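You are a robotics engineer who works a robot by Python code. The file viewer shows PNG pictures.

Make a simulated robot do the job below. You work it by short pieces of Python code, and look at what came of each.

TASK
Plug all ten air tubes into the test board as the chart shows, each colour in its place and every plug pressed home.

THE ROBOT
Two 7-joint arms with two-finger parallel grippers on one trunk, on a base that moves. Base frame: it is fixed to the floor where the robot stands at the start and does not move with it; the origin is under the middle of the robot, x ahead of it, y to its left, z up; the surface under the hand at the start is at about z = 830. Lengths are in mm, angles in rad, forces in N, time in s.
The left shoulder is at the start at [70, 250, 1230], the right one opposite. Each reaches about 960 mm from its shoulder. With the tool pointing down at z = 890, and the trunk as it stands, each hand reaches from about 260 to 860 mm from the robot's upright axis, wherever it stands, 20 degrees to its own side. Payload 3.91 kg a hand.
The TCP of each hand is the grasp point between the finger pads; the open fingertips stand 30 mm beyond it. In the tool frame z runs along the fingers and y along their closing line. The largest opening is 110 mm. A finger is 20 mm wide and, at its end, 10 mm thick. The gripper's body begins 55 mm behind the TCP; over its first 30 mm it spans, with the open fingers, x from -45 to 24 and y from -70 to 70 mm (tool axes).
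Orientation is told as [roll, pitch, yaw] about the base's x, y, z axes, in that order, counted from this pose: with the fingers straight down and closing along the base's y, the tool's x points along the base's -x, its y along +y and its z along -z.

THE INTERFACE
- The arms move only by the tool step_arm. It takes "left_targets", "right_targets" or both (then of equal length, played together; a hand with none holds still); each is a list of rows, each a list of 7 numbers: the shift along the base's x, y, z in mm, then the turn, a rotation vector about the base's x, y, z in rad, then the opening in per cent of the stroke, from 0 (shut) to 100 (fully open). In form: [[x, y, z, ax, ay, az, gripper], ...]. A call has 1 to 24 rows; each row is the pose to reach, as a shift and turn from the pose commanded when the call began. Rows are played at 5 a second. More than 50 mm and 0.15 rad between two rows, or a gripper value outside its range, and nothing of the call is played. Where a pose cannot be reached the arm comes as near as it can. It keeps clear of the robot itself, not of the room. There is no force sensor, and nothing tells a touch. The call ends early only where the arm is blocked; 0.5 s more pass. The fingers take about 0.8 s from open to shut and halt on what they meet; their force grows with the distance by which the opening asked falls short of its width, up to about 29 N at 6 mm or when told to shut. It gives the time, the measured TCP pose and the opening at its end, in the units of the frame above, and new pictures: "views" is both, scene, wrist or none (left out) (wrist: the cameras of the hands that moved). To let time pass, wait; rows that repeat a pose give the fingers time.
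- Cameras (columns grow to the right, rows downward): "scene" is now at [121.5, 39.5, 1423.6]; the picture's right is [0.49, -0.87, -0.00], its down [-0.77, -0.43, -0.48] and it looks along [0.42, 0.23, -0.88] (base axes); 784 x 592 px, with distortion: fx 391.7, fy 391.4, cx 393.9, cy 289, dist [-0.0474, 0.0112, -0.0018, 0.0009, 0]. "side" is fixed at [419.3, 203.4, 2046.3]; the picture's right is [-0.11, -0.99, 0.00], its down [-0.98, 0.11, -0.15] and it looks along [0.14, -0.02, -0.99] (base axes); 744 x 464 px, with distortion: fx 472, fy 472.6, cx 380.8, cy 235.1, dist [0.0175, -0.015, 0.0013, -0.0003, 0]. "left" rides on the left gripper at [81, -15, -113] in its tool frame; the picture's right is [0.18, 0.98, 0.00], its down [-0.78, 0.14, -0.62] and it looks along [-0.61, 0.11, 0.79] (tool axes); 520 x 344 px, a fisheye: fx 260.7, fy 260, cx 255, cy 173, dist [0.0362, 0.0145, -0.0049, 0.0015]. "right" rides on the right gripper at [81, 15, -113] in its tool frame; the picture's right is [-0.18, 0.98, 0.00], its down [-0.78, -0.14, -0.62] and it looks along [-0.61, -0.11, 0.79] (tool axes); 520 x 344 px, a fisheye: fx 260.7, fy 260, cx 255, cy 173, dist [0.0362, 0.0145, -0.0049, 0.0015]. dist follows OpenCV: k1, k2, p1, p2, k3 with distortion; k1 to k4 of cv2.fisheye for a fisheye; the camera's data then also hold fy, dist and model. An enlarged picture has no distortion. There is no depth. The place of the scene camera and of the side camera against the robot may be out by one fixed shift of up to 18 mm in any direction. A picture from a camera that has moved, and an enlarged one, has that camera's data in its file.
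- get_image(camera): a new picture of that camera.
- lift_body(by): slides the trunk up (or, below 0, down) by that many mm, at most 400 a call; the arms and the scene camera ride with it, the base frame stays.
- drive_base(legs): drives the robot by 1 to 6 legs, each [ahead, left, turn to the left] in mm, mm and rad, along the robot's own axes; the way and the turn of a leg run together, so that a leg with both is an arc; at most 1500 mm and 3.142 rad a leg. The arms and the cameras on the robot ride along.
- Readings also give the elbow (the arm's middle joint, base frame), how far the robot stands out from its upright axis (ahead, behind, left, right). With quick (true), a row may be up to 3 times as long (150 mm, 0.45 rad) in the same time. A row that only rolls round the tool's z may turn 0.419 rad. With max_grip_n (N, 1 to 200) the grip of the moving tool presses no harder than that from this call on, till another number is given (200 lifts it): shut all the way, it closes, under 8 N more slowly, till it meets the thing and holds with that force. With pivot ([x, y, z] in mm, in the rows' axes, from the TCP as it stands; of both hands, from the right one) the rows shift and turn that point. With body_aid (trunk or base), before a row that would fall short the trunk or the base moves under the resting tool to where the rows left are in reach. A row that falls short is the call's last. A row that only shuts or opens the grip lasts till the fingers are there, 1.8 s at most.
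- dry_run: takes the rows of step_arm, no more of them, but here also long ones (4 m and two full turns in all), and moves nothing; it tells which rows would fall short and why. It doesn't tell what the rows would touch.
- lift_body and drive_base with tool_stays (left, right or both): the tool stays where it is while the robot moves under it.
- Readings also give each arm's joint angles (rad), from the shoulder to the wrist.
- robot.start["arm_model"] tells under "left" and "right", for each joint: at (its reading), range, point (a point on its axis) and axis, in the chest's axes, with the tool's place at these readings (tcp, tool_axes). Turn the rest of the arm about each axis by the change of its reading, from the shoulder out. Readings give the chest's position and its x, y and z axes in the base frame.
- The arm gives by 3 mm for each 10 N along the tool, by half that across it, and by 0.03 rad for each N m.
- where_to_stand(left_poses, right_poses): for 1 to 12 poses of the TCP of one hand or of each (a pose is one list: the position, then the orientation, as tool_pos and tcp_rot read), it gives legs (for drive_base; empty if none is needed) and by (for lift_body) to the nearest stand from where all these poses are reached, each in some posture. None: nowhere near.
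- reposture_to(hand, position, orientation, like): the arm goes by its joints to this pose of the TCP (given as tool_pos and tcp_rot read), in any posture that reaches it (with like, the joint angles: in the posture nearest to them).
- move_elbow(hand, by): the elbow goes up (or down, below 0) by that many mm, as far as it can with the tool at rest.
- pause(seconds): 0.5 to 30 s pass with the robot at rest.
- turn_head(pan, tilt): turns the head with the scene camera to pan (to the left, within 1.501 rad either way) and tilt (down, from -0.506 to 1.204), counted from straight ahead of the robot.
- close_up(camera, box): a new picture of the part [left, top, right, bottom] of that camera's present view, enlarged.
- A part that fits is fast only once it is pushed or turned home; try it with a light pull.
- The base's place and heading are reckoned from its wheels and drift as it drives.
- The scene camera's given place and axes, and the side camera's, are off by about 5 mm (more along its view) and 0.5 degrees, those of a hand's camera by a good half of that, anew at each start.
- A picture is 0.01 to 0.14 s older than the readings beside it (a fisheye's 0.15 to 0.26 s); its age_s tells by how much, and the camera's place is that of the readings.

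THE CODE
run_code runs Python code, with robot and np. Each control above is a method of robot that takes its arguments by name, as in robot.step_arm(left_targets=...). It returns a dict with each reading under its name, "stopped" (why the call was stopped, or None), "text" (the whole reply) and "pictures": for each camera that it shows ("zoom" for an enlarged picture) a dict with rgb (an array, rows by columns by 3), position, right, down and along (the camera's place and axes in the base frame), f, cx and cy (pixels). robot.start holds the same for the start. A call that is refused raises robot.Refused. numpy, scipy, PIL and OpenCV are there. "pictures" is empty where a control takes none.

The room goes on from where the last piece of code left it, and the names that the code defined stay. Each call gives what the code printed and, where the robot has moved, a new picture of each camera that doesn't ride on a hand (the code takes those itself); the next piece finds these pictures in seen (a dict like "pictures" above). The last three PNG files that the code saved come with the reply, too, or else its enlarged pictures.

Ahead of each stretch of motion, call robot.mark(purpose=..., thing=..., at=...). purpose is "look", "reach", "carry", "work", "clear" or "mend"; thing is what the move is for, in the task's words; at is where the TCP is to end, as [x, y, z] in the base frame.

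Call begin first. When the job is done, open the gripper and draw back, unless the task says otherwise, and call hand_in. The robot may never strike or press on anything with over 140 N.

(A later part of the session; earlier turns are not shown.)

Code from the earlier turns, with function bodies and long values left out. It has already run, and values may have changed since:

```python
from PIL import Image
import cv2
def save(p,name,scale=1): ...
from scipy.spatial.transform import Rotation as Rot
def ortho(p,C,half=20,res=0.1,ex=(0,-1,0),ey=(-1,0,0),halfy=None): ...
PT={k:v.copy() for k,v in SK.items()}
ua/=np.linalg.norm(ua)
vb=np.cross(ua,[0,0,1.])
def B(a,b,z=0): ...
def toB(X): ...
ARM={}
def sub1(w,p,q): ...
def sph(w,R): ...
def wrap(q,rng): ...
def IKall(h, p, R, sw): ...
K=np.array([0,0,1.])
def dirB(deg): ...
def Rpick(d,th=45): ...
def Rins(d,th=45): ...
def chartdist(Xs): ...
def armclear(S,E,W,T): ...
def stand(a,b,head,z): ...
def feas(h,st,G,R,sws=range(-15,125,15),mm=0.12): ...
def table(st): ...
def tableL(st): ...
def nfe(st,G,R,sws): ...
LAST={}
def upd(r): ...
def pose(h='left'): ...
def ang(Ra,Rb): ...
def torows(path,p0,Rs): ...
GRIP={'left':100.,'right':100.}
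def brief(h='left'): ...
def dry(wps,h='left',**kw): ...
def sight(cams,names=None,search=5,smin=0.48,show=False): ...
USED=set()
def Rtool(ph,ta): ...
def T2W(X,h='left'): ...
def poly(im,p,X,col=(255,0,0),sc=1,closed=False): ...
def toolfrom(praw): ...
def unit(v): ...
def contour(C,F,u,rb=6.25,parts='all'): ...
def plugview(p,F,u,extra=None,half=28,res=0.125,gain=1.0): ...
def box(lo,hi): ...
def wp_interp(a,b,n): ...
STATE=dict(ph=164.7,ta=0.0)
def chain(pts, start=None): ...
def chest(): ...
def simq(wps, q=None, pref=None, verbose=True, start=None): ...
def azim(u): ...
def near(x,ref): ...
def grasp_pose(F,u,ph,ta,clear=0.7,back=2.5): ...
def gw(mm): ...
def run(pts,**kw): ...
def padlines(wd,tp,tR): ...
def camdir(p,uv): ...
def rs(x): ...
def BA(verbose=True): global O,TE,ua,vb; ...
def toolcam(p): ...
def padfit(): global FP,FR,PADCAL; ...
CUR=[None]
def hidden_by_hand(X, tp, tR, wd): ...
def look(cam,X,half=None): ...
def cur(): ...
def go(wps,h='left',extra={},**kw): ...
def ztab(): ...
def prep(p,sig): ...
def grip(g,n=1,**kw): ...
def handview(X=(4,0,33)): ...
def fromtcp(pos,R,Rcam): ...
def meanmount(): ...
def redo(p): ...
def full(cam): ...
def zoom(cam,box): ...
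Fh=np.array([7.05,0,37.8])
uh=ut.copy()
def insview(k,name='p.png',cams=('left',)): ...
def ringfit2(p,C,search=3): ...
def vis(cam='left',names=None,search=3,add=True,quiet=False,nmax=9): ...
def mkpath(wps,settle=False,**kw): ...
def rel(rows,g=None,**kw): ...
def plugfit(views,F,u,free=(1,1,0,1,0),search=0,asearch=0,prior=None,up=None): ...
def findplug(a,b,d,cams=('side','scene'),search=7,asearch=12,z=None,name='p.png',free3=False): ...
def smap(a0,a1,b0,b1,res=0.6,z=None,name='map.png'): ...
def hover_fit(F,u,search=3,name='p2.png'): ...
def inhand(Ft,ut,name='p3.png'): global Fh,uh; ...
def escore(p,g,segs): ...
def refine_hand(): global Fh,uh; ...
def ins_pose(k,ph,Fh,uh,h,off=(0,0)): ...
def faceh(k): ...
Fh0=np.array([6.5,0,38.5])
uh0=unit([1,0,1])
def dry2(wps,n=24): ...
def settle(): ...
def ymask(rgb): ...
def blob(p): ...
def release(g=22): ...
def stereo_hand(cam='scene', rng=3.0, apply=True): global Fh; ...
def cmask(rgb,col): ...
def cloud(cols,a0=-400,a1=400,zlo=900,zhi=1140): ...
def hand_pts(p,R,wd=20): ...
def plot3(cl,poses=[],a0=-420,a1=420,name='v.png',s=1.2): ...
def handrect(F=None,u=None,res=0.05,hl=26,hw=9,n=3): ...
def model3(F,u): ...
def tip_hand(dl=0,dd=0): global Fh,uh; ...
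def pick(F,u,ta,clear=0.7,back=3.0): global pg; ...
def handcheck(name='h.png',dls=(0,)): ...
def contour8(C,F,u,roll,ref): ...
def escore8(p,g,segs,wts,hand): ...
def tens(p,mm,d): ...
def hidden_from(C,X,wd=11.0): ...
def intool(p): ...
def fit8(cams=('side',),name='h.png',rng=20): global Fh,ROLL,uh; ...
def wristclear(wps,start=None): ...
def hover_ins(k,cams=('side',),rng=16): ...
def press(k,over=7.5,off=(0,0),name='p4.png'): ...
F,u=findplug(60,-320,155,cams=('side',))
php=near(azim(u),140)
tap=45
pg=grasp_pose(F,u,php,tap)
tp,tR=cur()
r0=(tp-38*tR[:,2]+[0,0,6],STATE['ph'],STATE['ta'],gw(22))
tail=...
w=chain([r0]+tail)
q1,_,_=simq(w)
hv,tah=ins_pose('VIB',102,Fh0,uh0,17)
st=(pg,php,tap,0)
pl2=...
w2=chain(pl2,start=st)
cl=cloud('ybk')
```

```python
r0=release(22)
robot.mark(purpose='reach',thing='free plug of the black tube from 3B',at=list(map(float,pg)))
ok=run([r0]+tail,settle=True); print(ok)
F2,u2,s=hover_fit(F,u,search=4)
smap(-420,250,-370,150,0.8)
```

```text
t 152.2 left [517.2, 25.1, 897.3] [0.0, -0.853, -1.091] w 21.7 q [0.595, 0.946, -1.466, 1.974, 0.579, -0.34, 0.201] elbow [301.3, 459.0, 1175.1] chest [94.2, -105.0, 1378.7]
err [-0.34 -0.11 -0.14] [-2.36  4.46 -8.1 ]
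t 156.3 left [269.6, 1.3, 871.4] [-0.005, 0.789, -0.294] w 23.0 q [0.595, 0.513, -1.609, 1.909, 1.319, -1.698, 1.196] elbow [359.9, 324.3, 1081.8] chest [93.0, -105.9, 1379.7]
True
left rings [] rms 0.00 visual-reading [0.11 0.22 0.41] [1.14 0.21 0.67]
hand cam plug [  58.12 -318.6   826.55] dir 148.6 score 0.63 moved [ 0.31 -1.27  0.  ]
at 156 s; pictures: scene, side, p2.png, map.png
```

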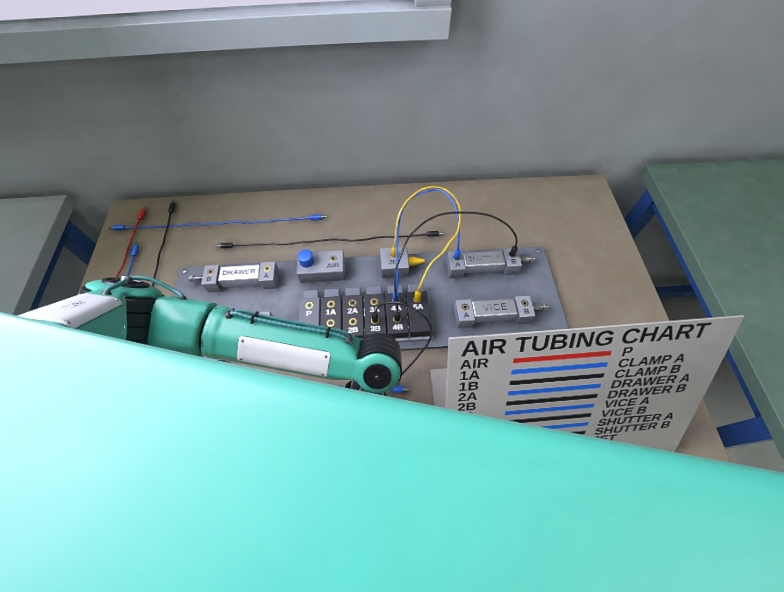

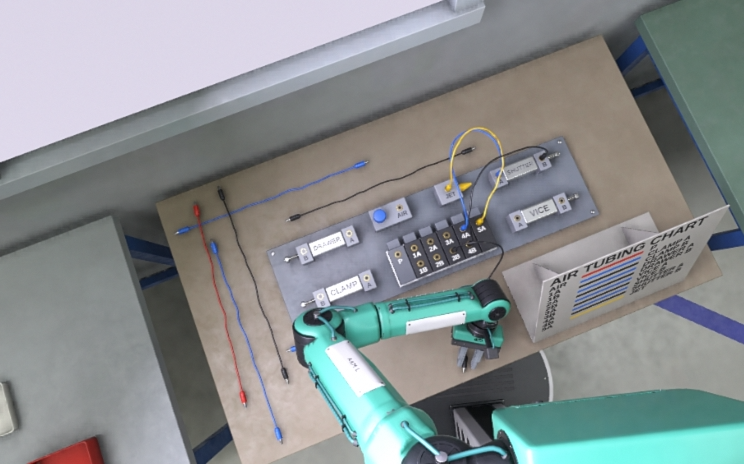

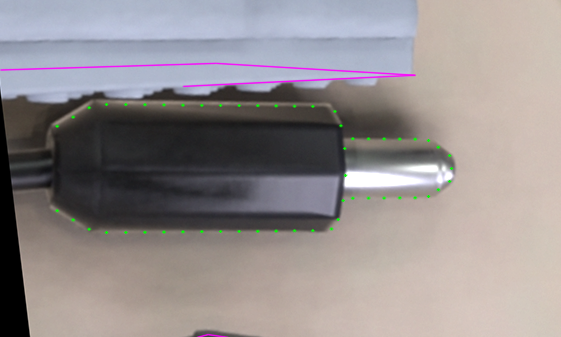

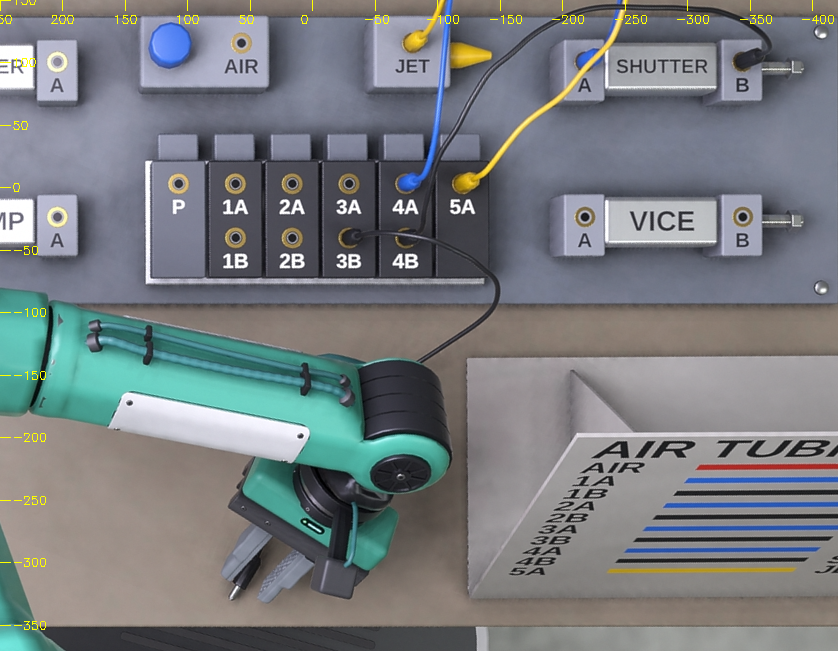

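```python
ok=pick(F2,u2,45); print(ok)
if ok:
    php=STATE['ph']; hv,tah=ins_pose('VIB',102,Fh,uh,17)
    pl=[(pg+[0,0,45],php,42,0),(B(35,-220,985),144,10,0),(B(-50,-85,1035),126,-28,0),(B(-235,-30,1025),106,-45,0),(hv+[0,0,45],102,tah,0),(hv,102,tah,0)]
    w=chain(pl); simq(w); wristclear(w); t=dry2(w); print(t)
    if 'every row' in t:
        robot.mark(purpose='carry',thing='black plug to VICE B',at=list(map(float,hv)))
        print(run(pl,vmax=33)); settle(); hover_ins('VIB',cams=('side','scene'))
        smap(-430,150,-200,260,0.7)
```

```text
err [0.46 2.06 0.06] [ 2.88 -0.19  6.39]
t 157.4 left [271.2, 2.1, 849.6] [0.004, 0.786, -0.272] w 23.0 q [0.576, 0.504, -1.614, 1.852, 1.293, -1.667, 1.168] elbow [357.1, 322.8, 1078.0] chest [93.1, -106.0, 1379.7]
t 157.9 left [270.7, 2.7, 847.6] [-0.004, 0.783, -0.274] w 11.2 q [0.576, 0.508, -1.614, 1.857, 1.292, -1.663, 1.164] elbow [356.4, 322.8, 1079.8] chest [93.1, -106.0, 1379.7]
in hand [ 7.6   0.   36.84] shift 0.85 score 0.48 corner behind face 3.1
True
sim q [ 1.01  0.19 -1.75  1.5   0.55 -0.57  0.66] margins [1.76 0.59 0.81 0.14 1.55 0.34 1.62] worst 0.0 elbow [ 175.7   -25.73 1166.62]
chart clearance 15 (4, array([-128.99,  -61.52, 1030.73]))
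every row is in reach
err [ 0.99 -1.16 -0.36] [ 4.44 -2.48  0.09]
t 163.1 left [615.7, -267.6, 914.5] [0.006, -0.785, -1.099] w 11.2 q [0.909, 0.199, -1.625, 1.513, 0.55, -0.641, 0.52] elbow [475.8, 208.2, 1136.0] chest [96.5, -107.2, 1379.5]
True
left rings ['VIB'] rms 0.07 visual-reading [-0.85 -0.1   0.07] [-1.11  1.33  0.22]
cands [(np.float64(0.603), np.float64(0.0), np.float64(-1.8)), (np.float64(0.603), np.float64(0.1), np.float64(-1.3)), (np.float64(0.587), np.float64(0.0), np.float64(-1.4)), (np.float64(0.587), np.float64(0.1), np.float64(-1.4)), (np.float64(0.586), np.float64(0.1), np.float64(-1.4))]
side depth best 2.25 score 0.35 [0.3  0.3  0.3  0.3  0.3  0.32 0.34 0.35 0.34]
scene depth best 1.25 score 0.47 [0.35 0.35 0.37 0.4  0.42 0.45 0.47 0.46 0.4 ]
along 0.01 pitch -1.8 roll 45 lat -1.03 yaw 1.4 depth 1.50 corner behind face 3.2
tip-socket (a,b,z) [-1.71 -0.04  4.33] face h 16.62 tilt [ 8.64 43.17]
at 164 s; pictures: scene, side, h.png, p.png, map.png
```

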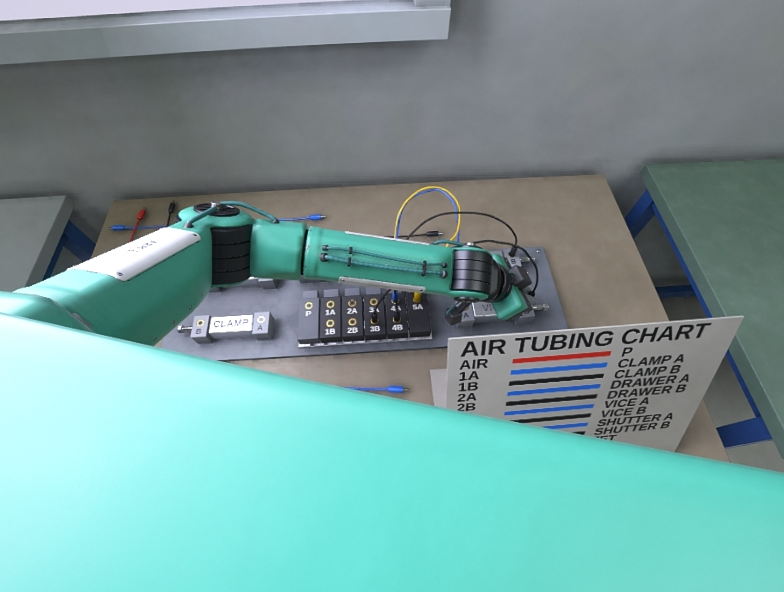

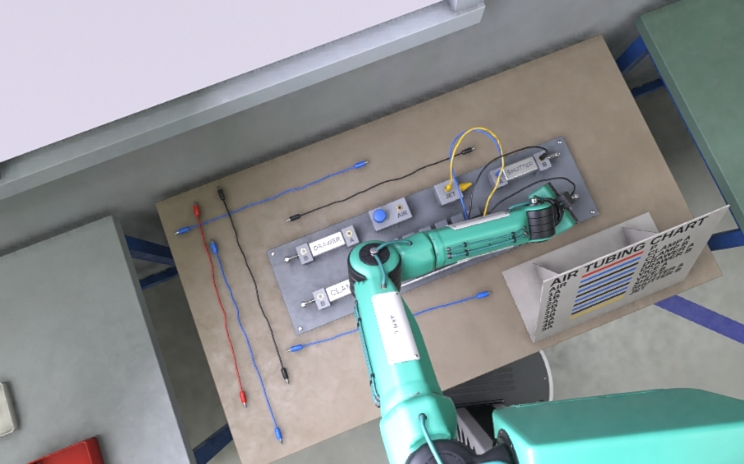

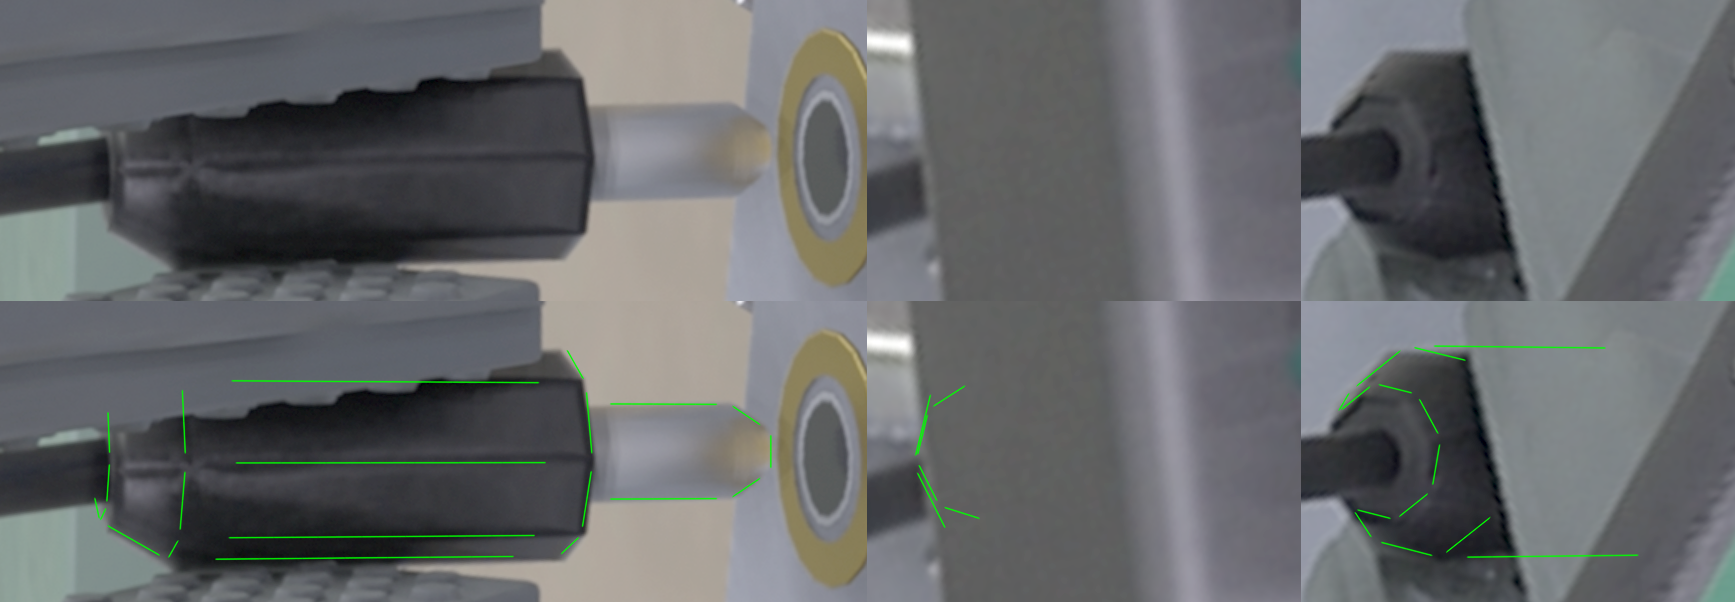

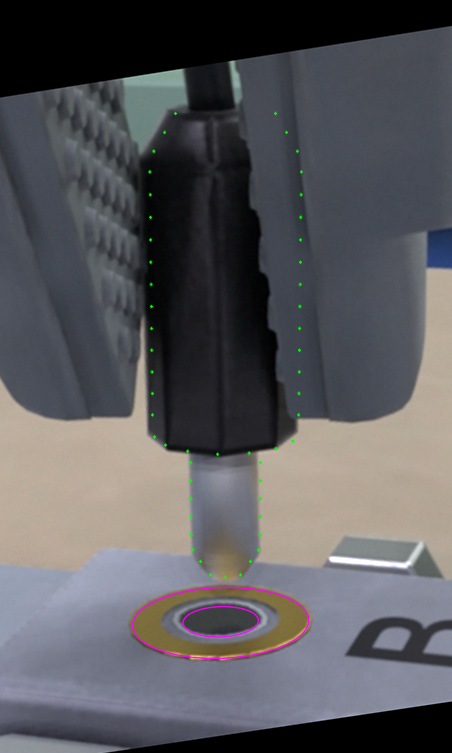

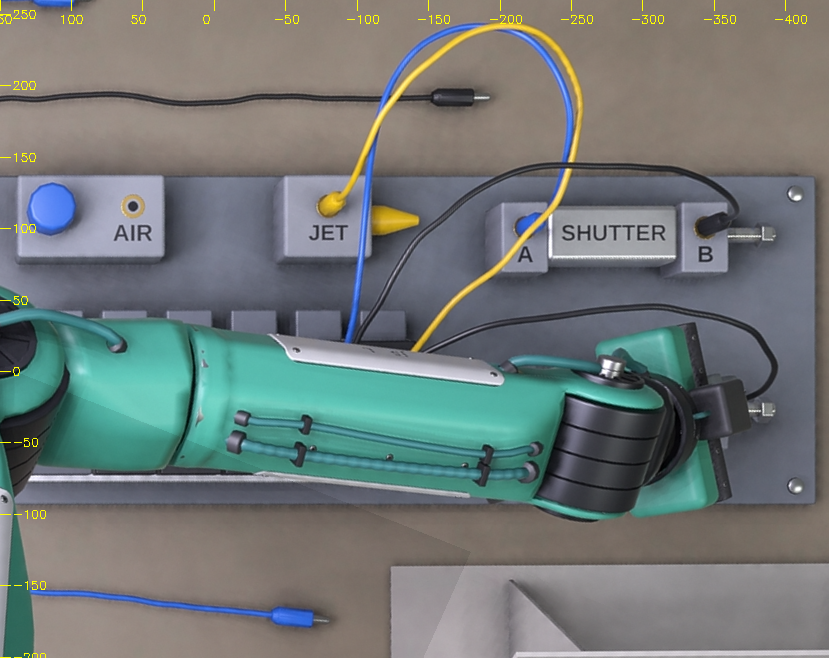

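```python
print(press('VIB',over=8))
```

```text
t 165.6 left [615.2, -265.7, 894.7] [0.002, -0.824, -1.095] w 11.2 q [0.859, 0.202, -1.614, 1.471, 0.496, -0.567, 0.517] elbow [464.3, 207.6, 1120.9] chest [94.2, -105.2, 1380.1]
face height by reading -2.72
t 166.5 left [614.5, -266.3, 900.3] [0.004, -0.819, -1.095] w 11.2 q [0.867, 0.206, -1.611, 1.491, 0.503, -0.586, 0.517] elbow [464.6, 208.8, 1121.8] chest [94.6, -105.5, 1379.9]
rise under pull 5.60
left rings [] rms 0.00 visual-reading [-0.14  0.33  0.23] [-1.2   0.17 -0.5 ]
tip-socket (a,b,z) [-1.36  0.19 -9.24] face h 3.05 tilt [24.   12.24]
False
at 167 s; pictures: scene, side, p4.png
```

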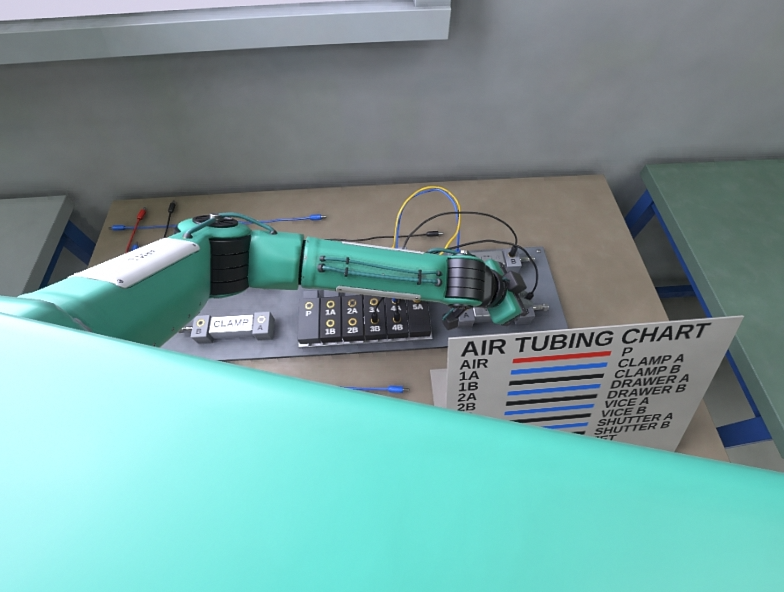

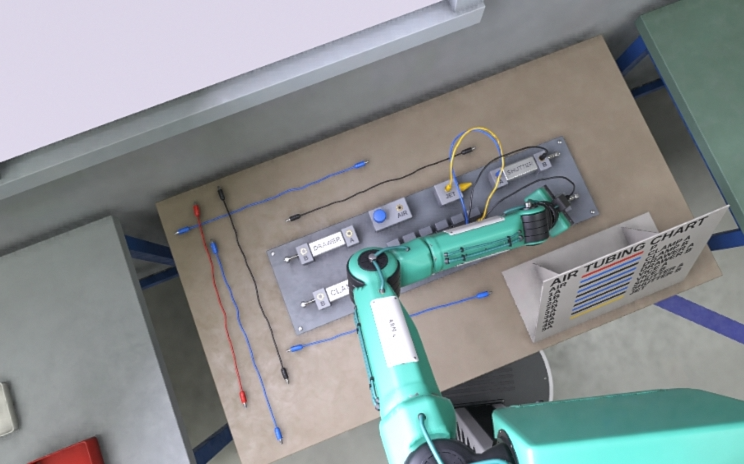

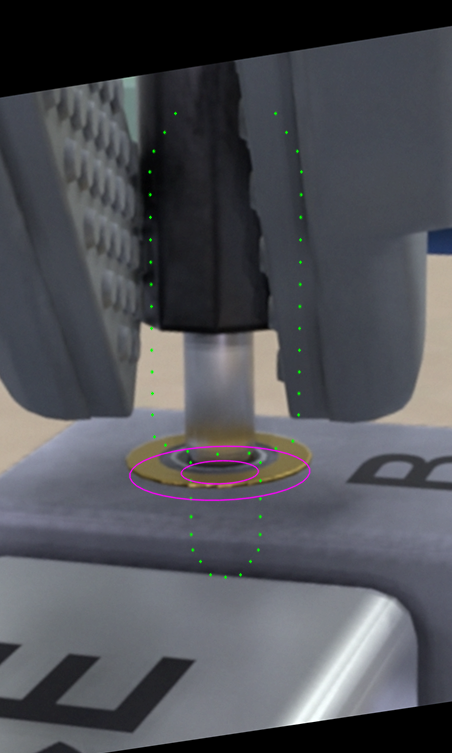

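```python
USED.discard('VIB')
settle() if False else None
pf=vis(add=False)
pz=look('left',PT['VIB']+[0,0,12],43); save(pz,'z1.png')
ps=look('scene',PT['VIB']+[0,0,25]); pd=look('side',PT['VIB']+[0,0,25])
im=[cv2.resize(p['rgb'],(700,int(700*p['rgb'].shape[0]/p['rgb'].shape[1])),interpolation=cv2.INTER_CUBIC) for p in (ps,pd)]
h=min(i.shape[0] for i in im); Image.fromarray(np.hstack([i[:h] for i in im])).save('z2.png')
print(Fh,uh)
```

```text
left rings [] rms 0.00 visual-reading [-0.14  0.33  0.23] [-1.2   0.17 -0.5 ]
[ 7.17 -0.46 37.74] [0.73 0.02 0.68]
at 167 s; pictures: z1.png, z2.png
```

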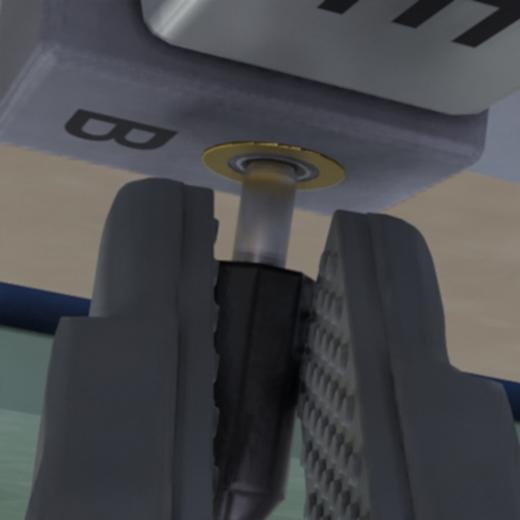

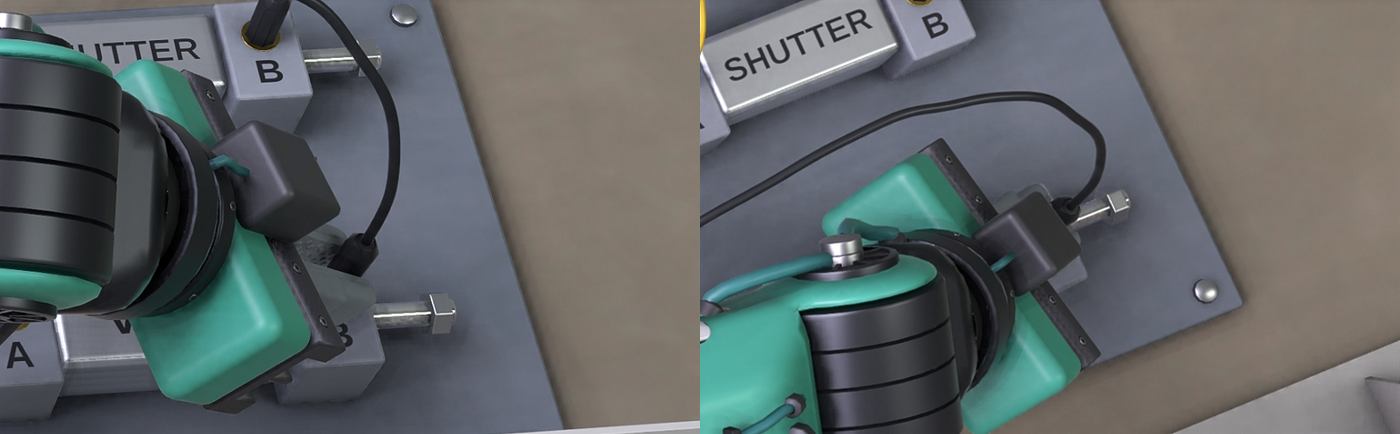

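```python
Fh_old,uh_old=Fh.copy(),uh.copy()
Fh=Fh-10.5*uh
x=fit8(('side','scene'),rng=16)
pz=look('left',PT['VIB']+[0,0,3],43)
X,s=ringfit2(pz,PT['VIB'],search=3); print('ring seen at',X-PT['VIB'],toB(X),s)
insview('VIB'); print(Fh,uh)
tp,tR=cur(); Cc=PT['VIB']+[0,0,5]; wv=unit(Cc-pz['position']); e1=unit(np.cross(wv,K)); e2=np.cross(wv,e1)
im=ortho(pz,Cc,12,0.025,e1,e2,halfy=12); im=(np.clip(im/255.,0,1)**0.6*255).astype(np.uint8); Image.fromarray(im).save('z1.png'); print(wv)
```

```text
cands [(np.float64(0.582), np.float64(0.5), np.float64(-2.2)), (np.float64(0.58), np.float64(0.5), np.float64(-1.8)), (np.float64(0.56), np.float64(0.6), np.float64(1.4)), (np.float64(0.555), np.float64(0.6), np.float64(1.7)), (np.float64(0.542), np.float64(0.5), np.float64(1.7))]
side depth best 0.00 score 0.48 [0.39 0.4  0.43 0.45 0.48 0.46 0.44 0.4  0.38]
scene depth best 0.50 score 0.50 [0.38 0.42 0.46 0.48 0.5  0.49 0.44 0.39 0.36]
along 0.51 pitch -2.2 roll 15 lat -0.30 yaw 0.3 depth 0.00 corner behind face -7.0
ring seen at [ 0.25 -0.28  1.19] [-326.47  -25.77  867.68] 0.3992374137259483
tip-socket (a,b,z) [-0.29 -0.07  0.76] face h 13.05 tilt [-11.25  36.87]
[ 0.29 -0.22 30.46] [0.76 0.   0.65]
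[ 0.54 -0.8  -0.27]
at 167 s; pictures: h.png, p.png, z1.png
```

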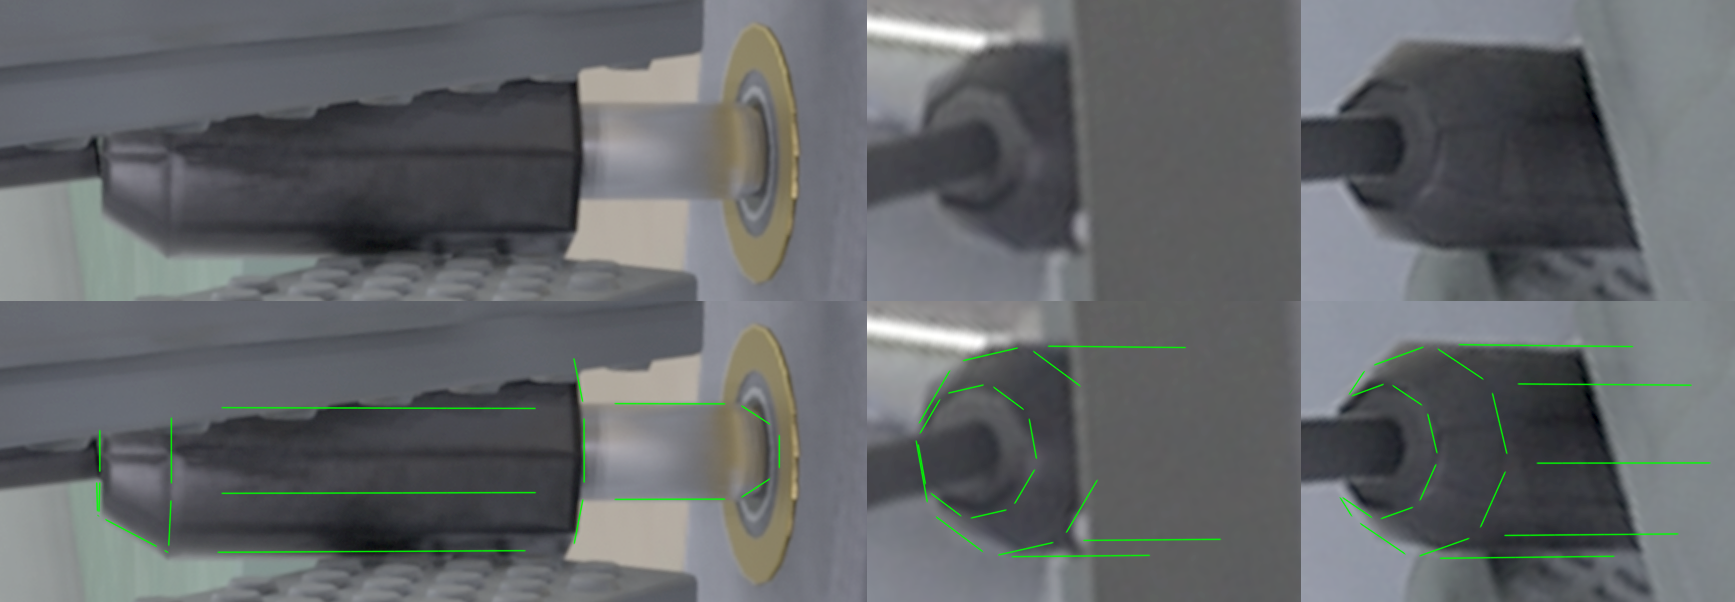

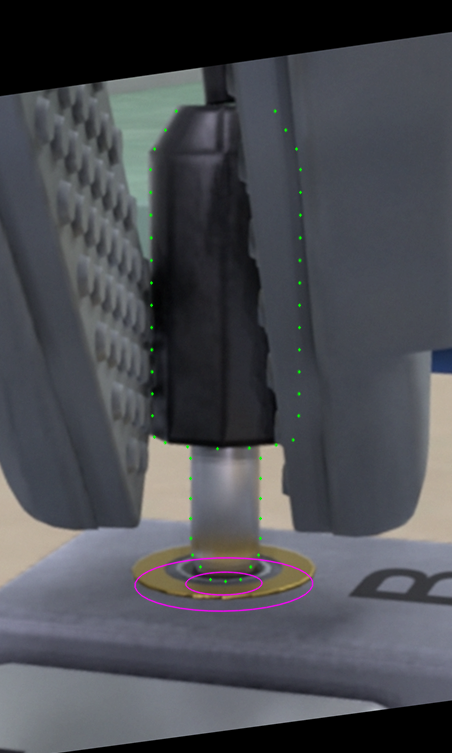

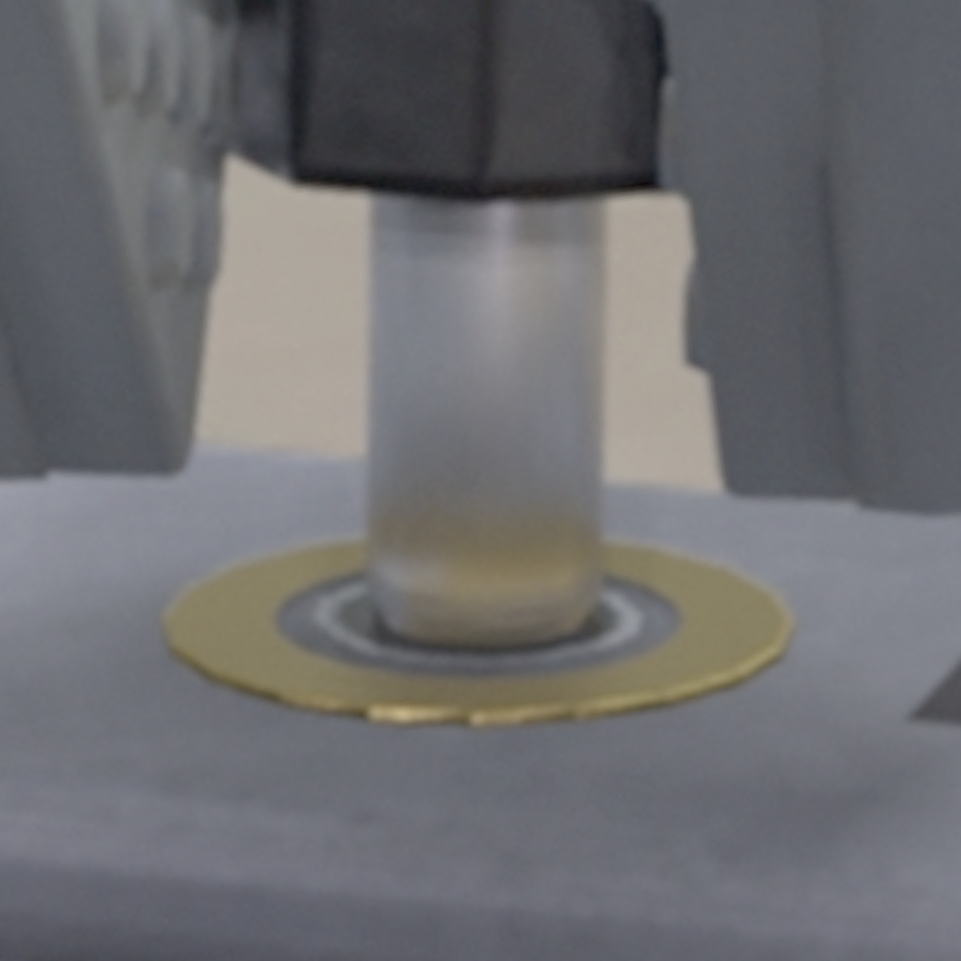

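```python
robot.mark(purpose='mend',thing='black plug that slid in the fingers at VICE B',at=list(map(float,pose()[0]-[0,0,5.4])))
rel([[0,0,-2.7],[0,0,-5.4]]); settle()
vis(add=False); insview('VIB')
pz=look('left',PT['VIB']+[0,0,3],43); Cc=PT['VIB']+[0,0,5]; wv=unit(Cc-pz['position']); e1=unit(np.cross(wv,K)); e2=np.cross(wv,e1)
im=ortho(pz,Cc,12,0.04,e1,e2,halfy=12); im=(np.clip(im/255.,0,1)**0.6*255).astype(np.uint8); Image.fromarray(im).save('z1.png')
```

```text
t 167.3 left [614.3, -266.3, 897.8] [0.004, -0.823, -1.095] w 11.2 q [0.86, 0.204, -1.611, 1.478, 0.497, -0.578, 0.515] elbow [463.8, 206.6, 1119.9] chest [94.7, -105.6, 1380.0]
left rings [] rms 0.00 visual-reading [0.03 0.45 0.2 ] [-1.15  0.54  1.03]
tip-socket (a,b,z) [-0.38 -0.04 -1.7 ] face h 10.60 tilt [-9.84 33.35]
at 168 s; pictures: scene, side, p.png, z1.png
```

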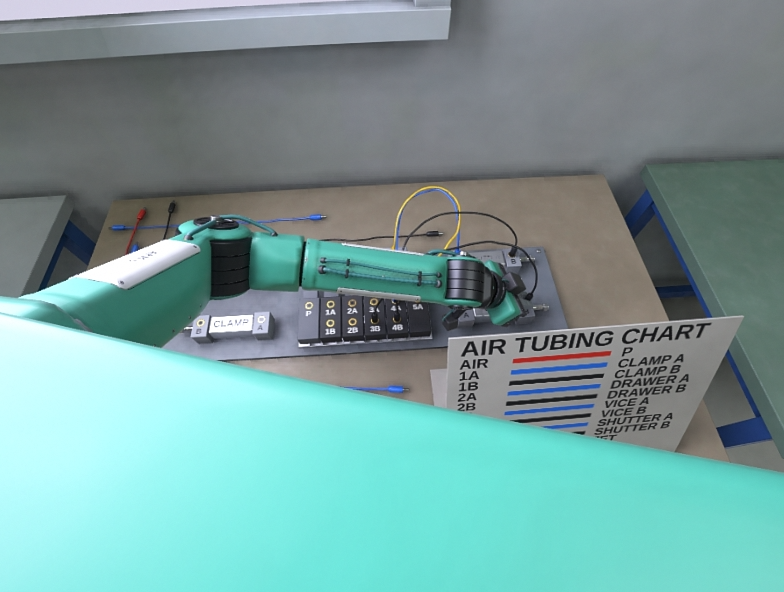

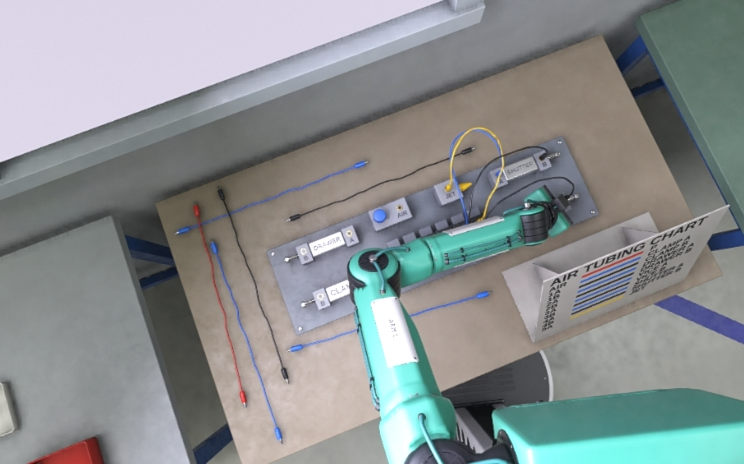

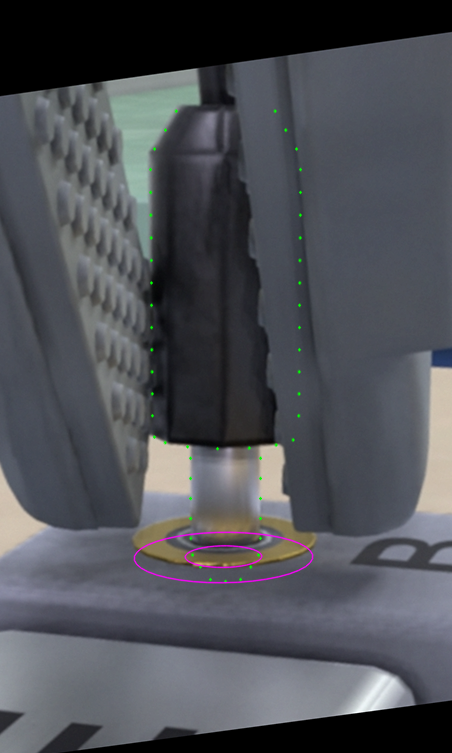

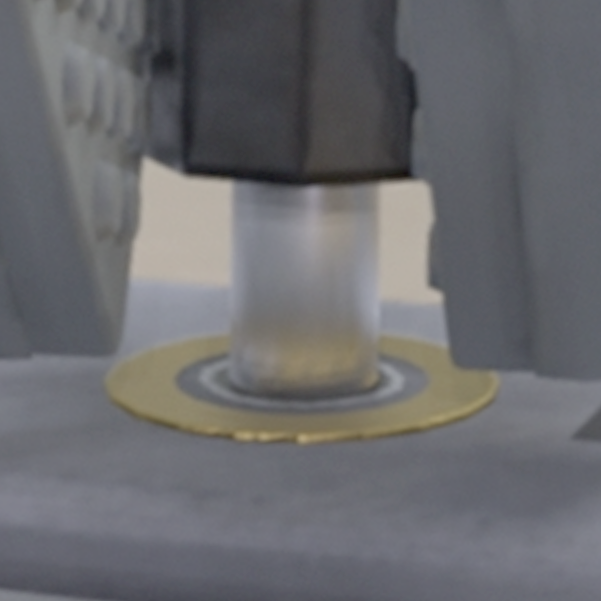

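```python
vis('scene',add=False); vis('side',add=False)
rows=[]
for cam in ('side','scene'):
    ims=[]
    for k,hz in (('VIB',9.4+28),('SHB',28),('3B',28)):
        C=PT[k]+[0,0,hz]; p=look(cam,C); im=ortho(p,C,14,0.06,-ua,-vb,halfy=14); im=(np.clip(im/255.,0,1)**0.6*255).astype(np.uint8).copy()
        n=im.shape[0]//2; cv2.circle(im,(n,n),int(3.5/0.06),(0,255,0),1); cv2.drawMarker(im,(n,n),(0,255,0),0,10); ims.append(im)
    rows.append(np.hstack(ims))
Image.fromarray(np.vstack(rows)).save('z2.png')
x=fit8(('side','scene'),rng=16); insview('VIB')
print(LAST['text'][:1500])
```

```text
scene rings ['2B', '1B', '3A', '2A', '1A', 'P', 'CLA', 'CLB'] rms 0.16 
side rings ['CLB', 'DRA', 'AIR', 'DRB'] rms 0.23 
cands [(np.float64(0.537), np.float64(-0.1), np.float64(9.6)), (np.float64(0.537), np.float64(-0.1), np.float64(9.4)), (np.float64(0.537), np.float64(-0.1), np.float64(9.7)), (np.float64(0.536), np.float64(-0.1), np.float64(10.1)), (np.float64(0.522), np.float64(-0.1), np.float64(9.2))]
side depth best 1.00 score 0.46 [0.37 0.38 0.42 0.44 0.44 0.45 0.46 0.45 0.44]
scene depth best 0.50 score 0.47 [0.36 0.38 0.42 0.46 0.46 0.47 0.44 0.41 0.37]
along -0.07 pitch 9.6 roll 15 lat -0.28 yaw 1.3 depth 1.00 corner behind face -5.4
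tip-socket (a,b,z) [-5.84  1.8  -1.51] face h 10.68 tilt [  84.02 -107.04]
Traceback (most recent call last):
  File "code93", line 11, in <module>
    print(LAST['text'][:1500])
          ~~~~^^^^^^^^
KeyError: 'text'
at 168 s; pictures: z2.png, h.png, p.png
```

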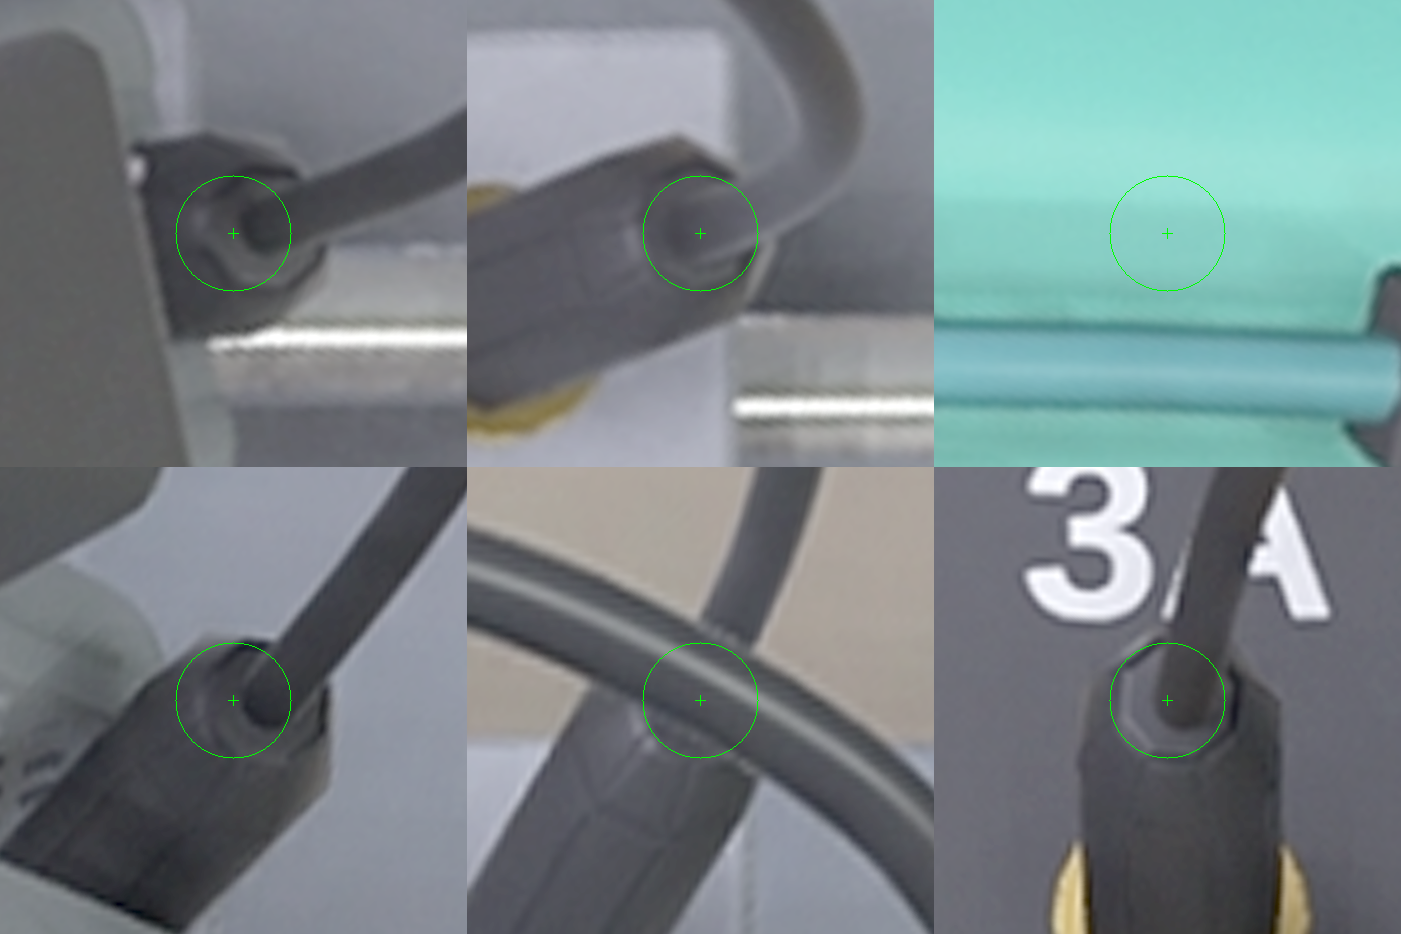

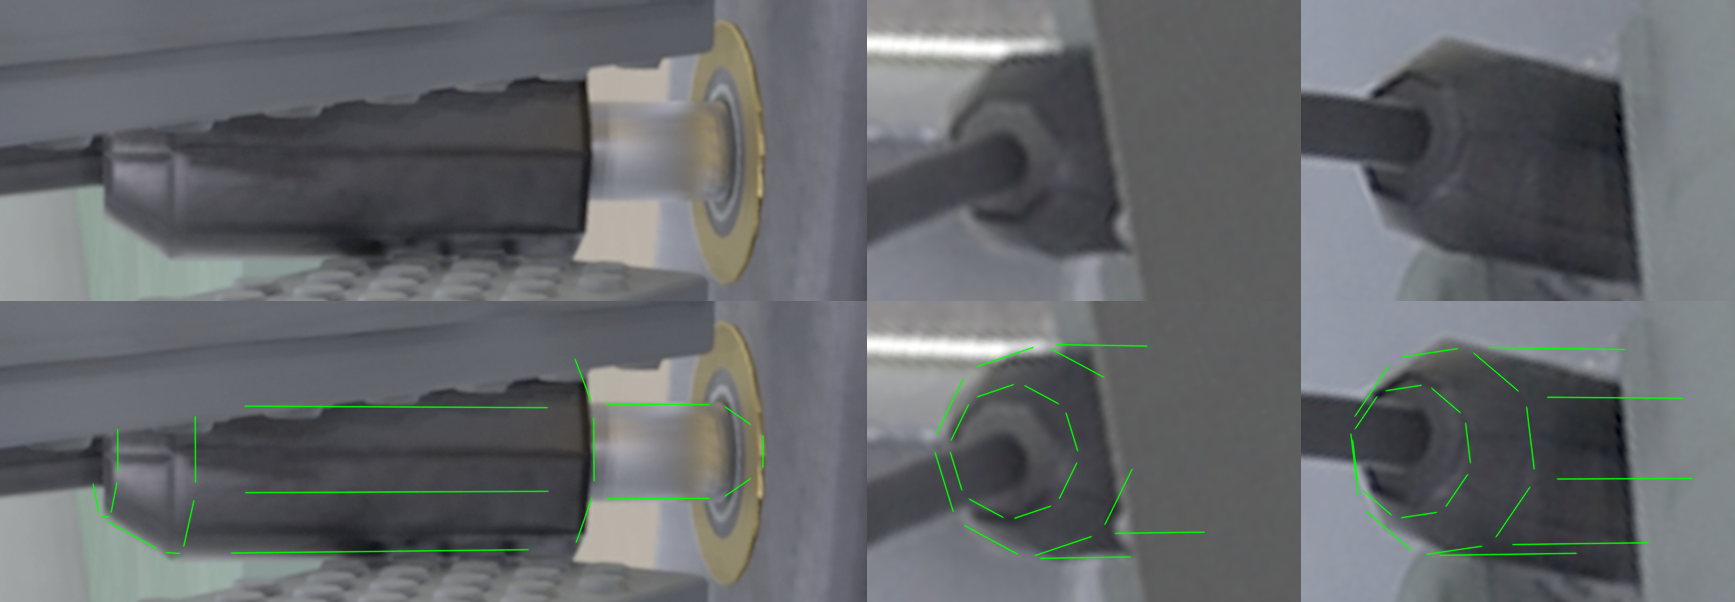

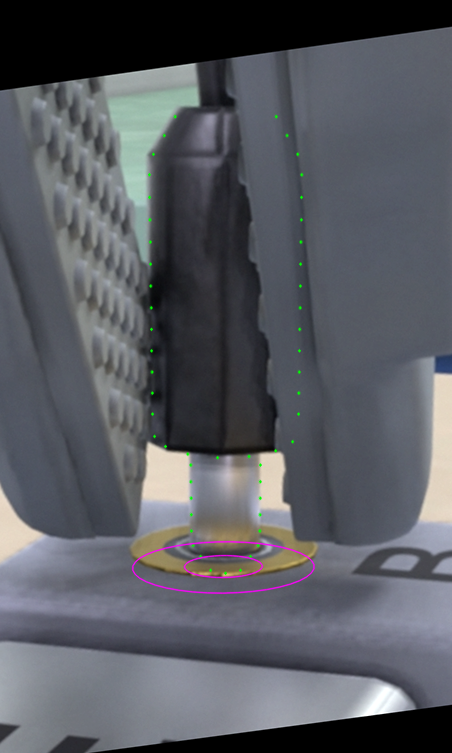

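```python
Fh=np.array([0.29,-0.22,30.46]); uh=unit(np.array([0.76,0.003,0.65])); CUR[0]=None
tp,tR=pose(); ta=STATE['ta']-2.2; rv=Rot.from_matrix(Rtool(102,ta)@Rtool(102,STATE['ta']).T).as_rotvec()
arm=tR@(Fh+10*uh); d=arm-Rot.from_rotvec(rv).apply(arm); print(d,rv)
robot.mark(purpose='mend',thing='push the black plug further into VICE B',at=list(map(float,tp-[0,0,3])))
r=upd(robot.step_arm(left_targets=[[*map(float,d+[0,0,z]),*map(float,rv),0.] for z in (0,-2.5,-5)])); STATE['ta']=ta; brief()
z1=pose()[0][2]
rel([[0,0,2.5],[0,0,4.8]]); print('rise on easing',pose()[0][2]-z1)
vis(add=False); insview('VIB')
```

```text
[-0.54  1.04 -0.86] [-0.03 -0.02  0.  ]
t 168.5 left [614.5, -263.8, 893.5] [0.002, -0.864, -1.093] w 11.2 q [0.831, 0.215, -1.592, 1.475, 0.454, -0.532, 0.518] elbow [453.3, 211.8, 1114.5] chest [94.3, -105.4, 1380.1]
t 169.1 left [614.7, -263.9, 893.6] [0.0, -0.859, -1.093] w 11.2 q [0.846, 0.215, -1.611, 1.478, 0.456, -0.534, 0.539] elbow [459.6, 211.5, 1116.2] chest [94.4, -106.1, 1379.3]
rise on easing 0.10000000000002274
left rings ['VIA'] rms 0.08 visual-reading [-0.7  -0.39 -0.39] [-1.06  1.33  0.15]
tip-socket (a,b,z) [ 0.19  0.13 -5.69] face h 6.61 tilt [-0.62  4.1 ]
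at 169 s; pictures: scene, side, p.png
```

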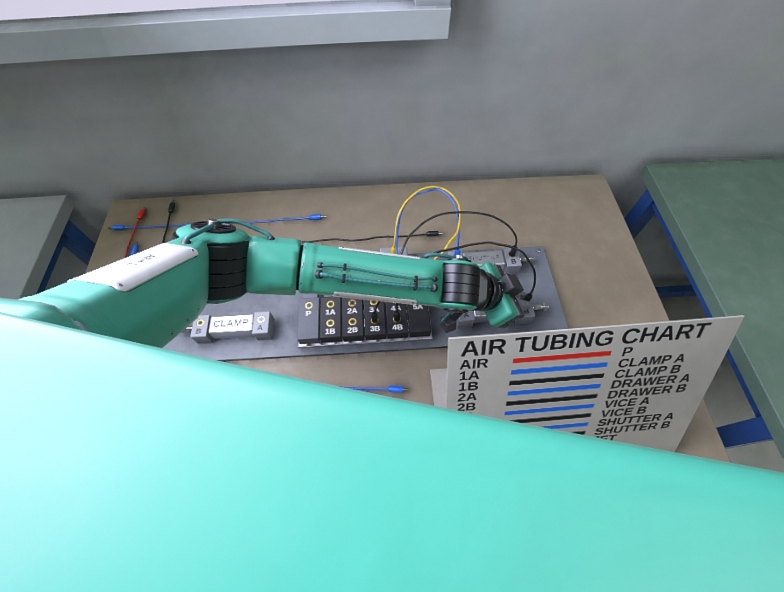

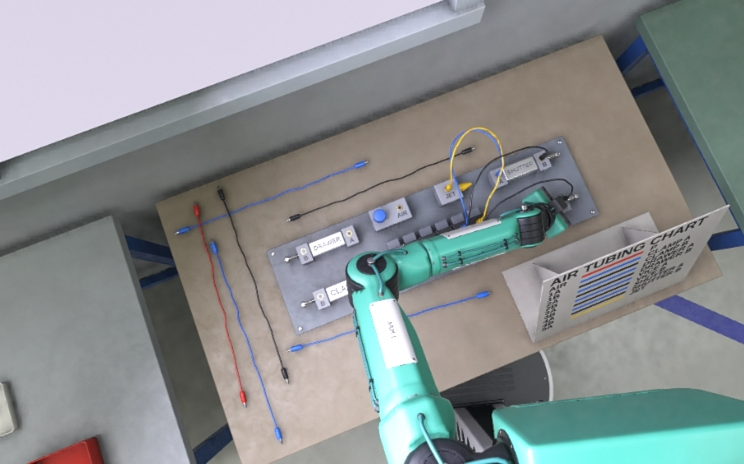

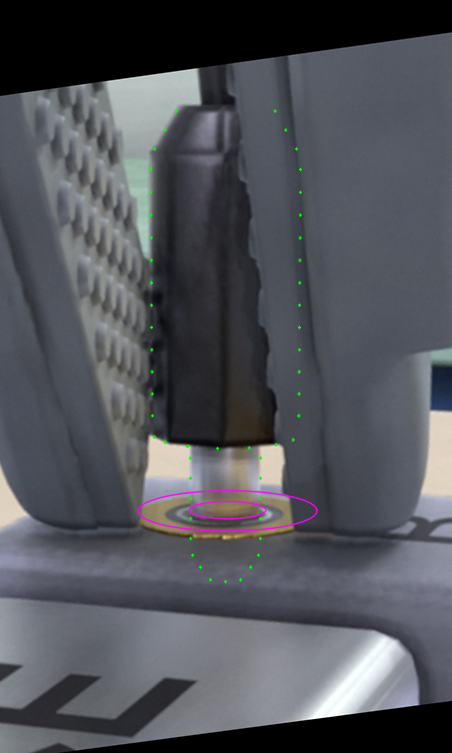

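```python
robot.mark(purpose='mend',thing='grip the black plug in VICE B anew, higher up',at=list(map(float,pose()[0]+[0,0,10])))
grip(gw(16)); rel([[0,0,5],[0,0,10]]); settle()
Fh=Fh+10*uh
vis(add=False); insview('VIB')
ims=[]
for cam in ('side','scene'):
    C=PT['VIB']+[0,0,6.6+28]; p=look(cam,C); im=ortho(p,C,14,0.06,-ua,-vb,halfy=14); im=(np.clip(im/255.,0,1)**0.6*255).astype(np.uint8).copy()
    n=im.shape[0]//2; cv2.circle(im,(n,n),int(3.5/0.06),(0,255,0),1); ims.append(im)
Image.fromarray(np.hstack(ims)).save('z2.png')
```

```text
t 169.7 left [614.8, -263.7, 893.6] [-0.001, -0.855, -1.094] w 16.4 q [0.85, 0.215, -1.613, 1.478, 0.461, -0.536, 0.539] elbow [458.5, 212.3, 1118.0] chest [94.5, -106.0, 1379.5]
t 170.5 left [613.2, -264.2, 904.5] [-0.001, -0.855, -1.094] w 16.4 q [0.86, 0.22, -1.607, 1.504, 0.469, -0.557, 0.541] elbow [459.3, 212.6, 1121.5] chest [94.5, -106.1, 1379.5]
left rings [] rms 0.00 visual-reading [0.07 0.49 0.13] [-0.71  0.66  1.31]
tip-socket (a,b,z) [ 1.22 -0.34 -4.56] face h 7.74 tilt [-2.37  7.7 ]
at 171 s; pictures: scene, side, p.png, z2.png
```

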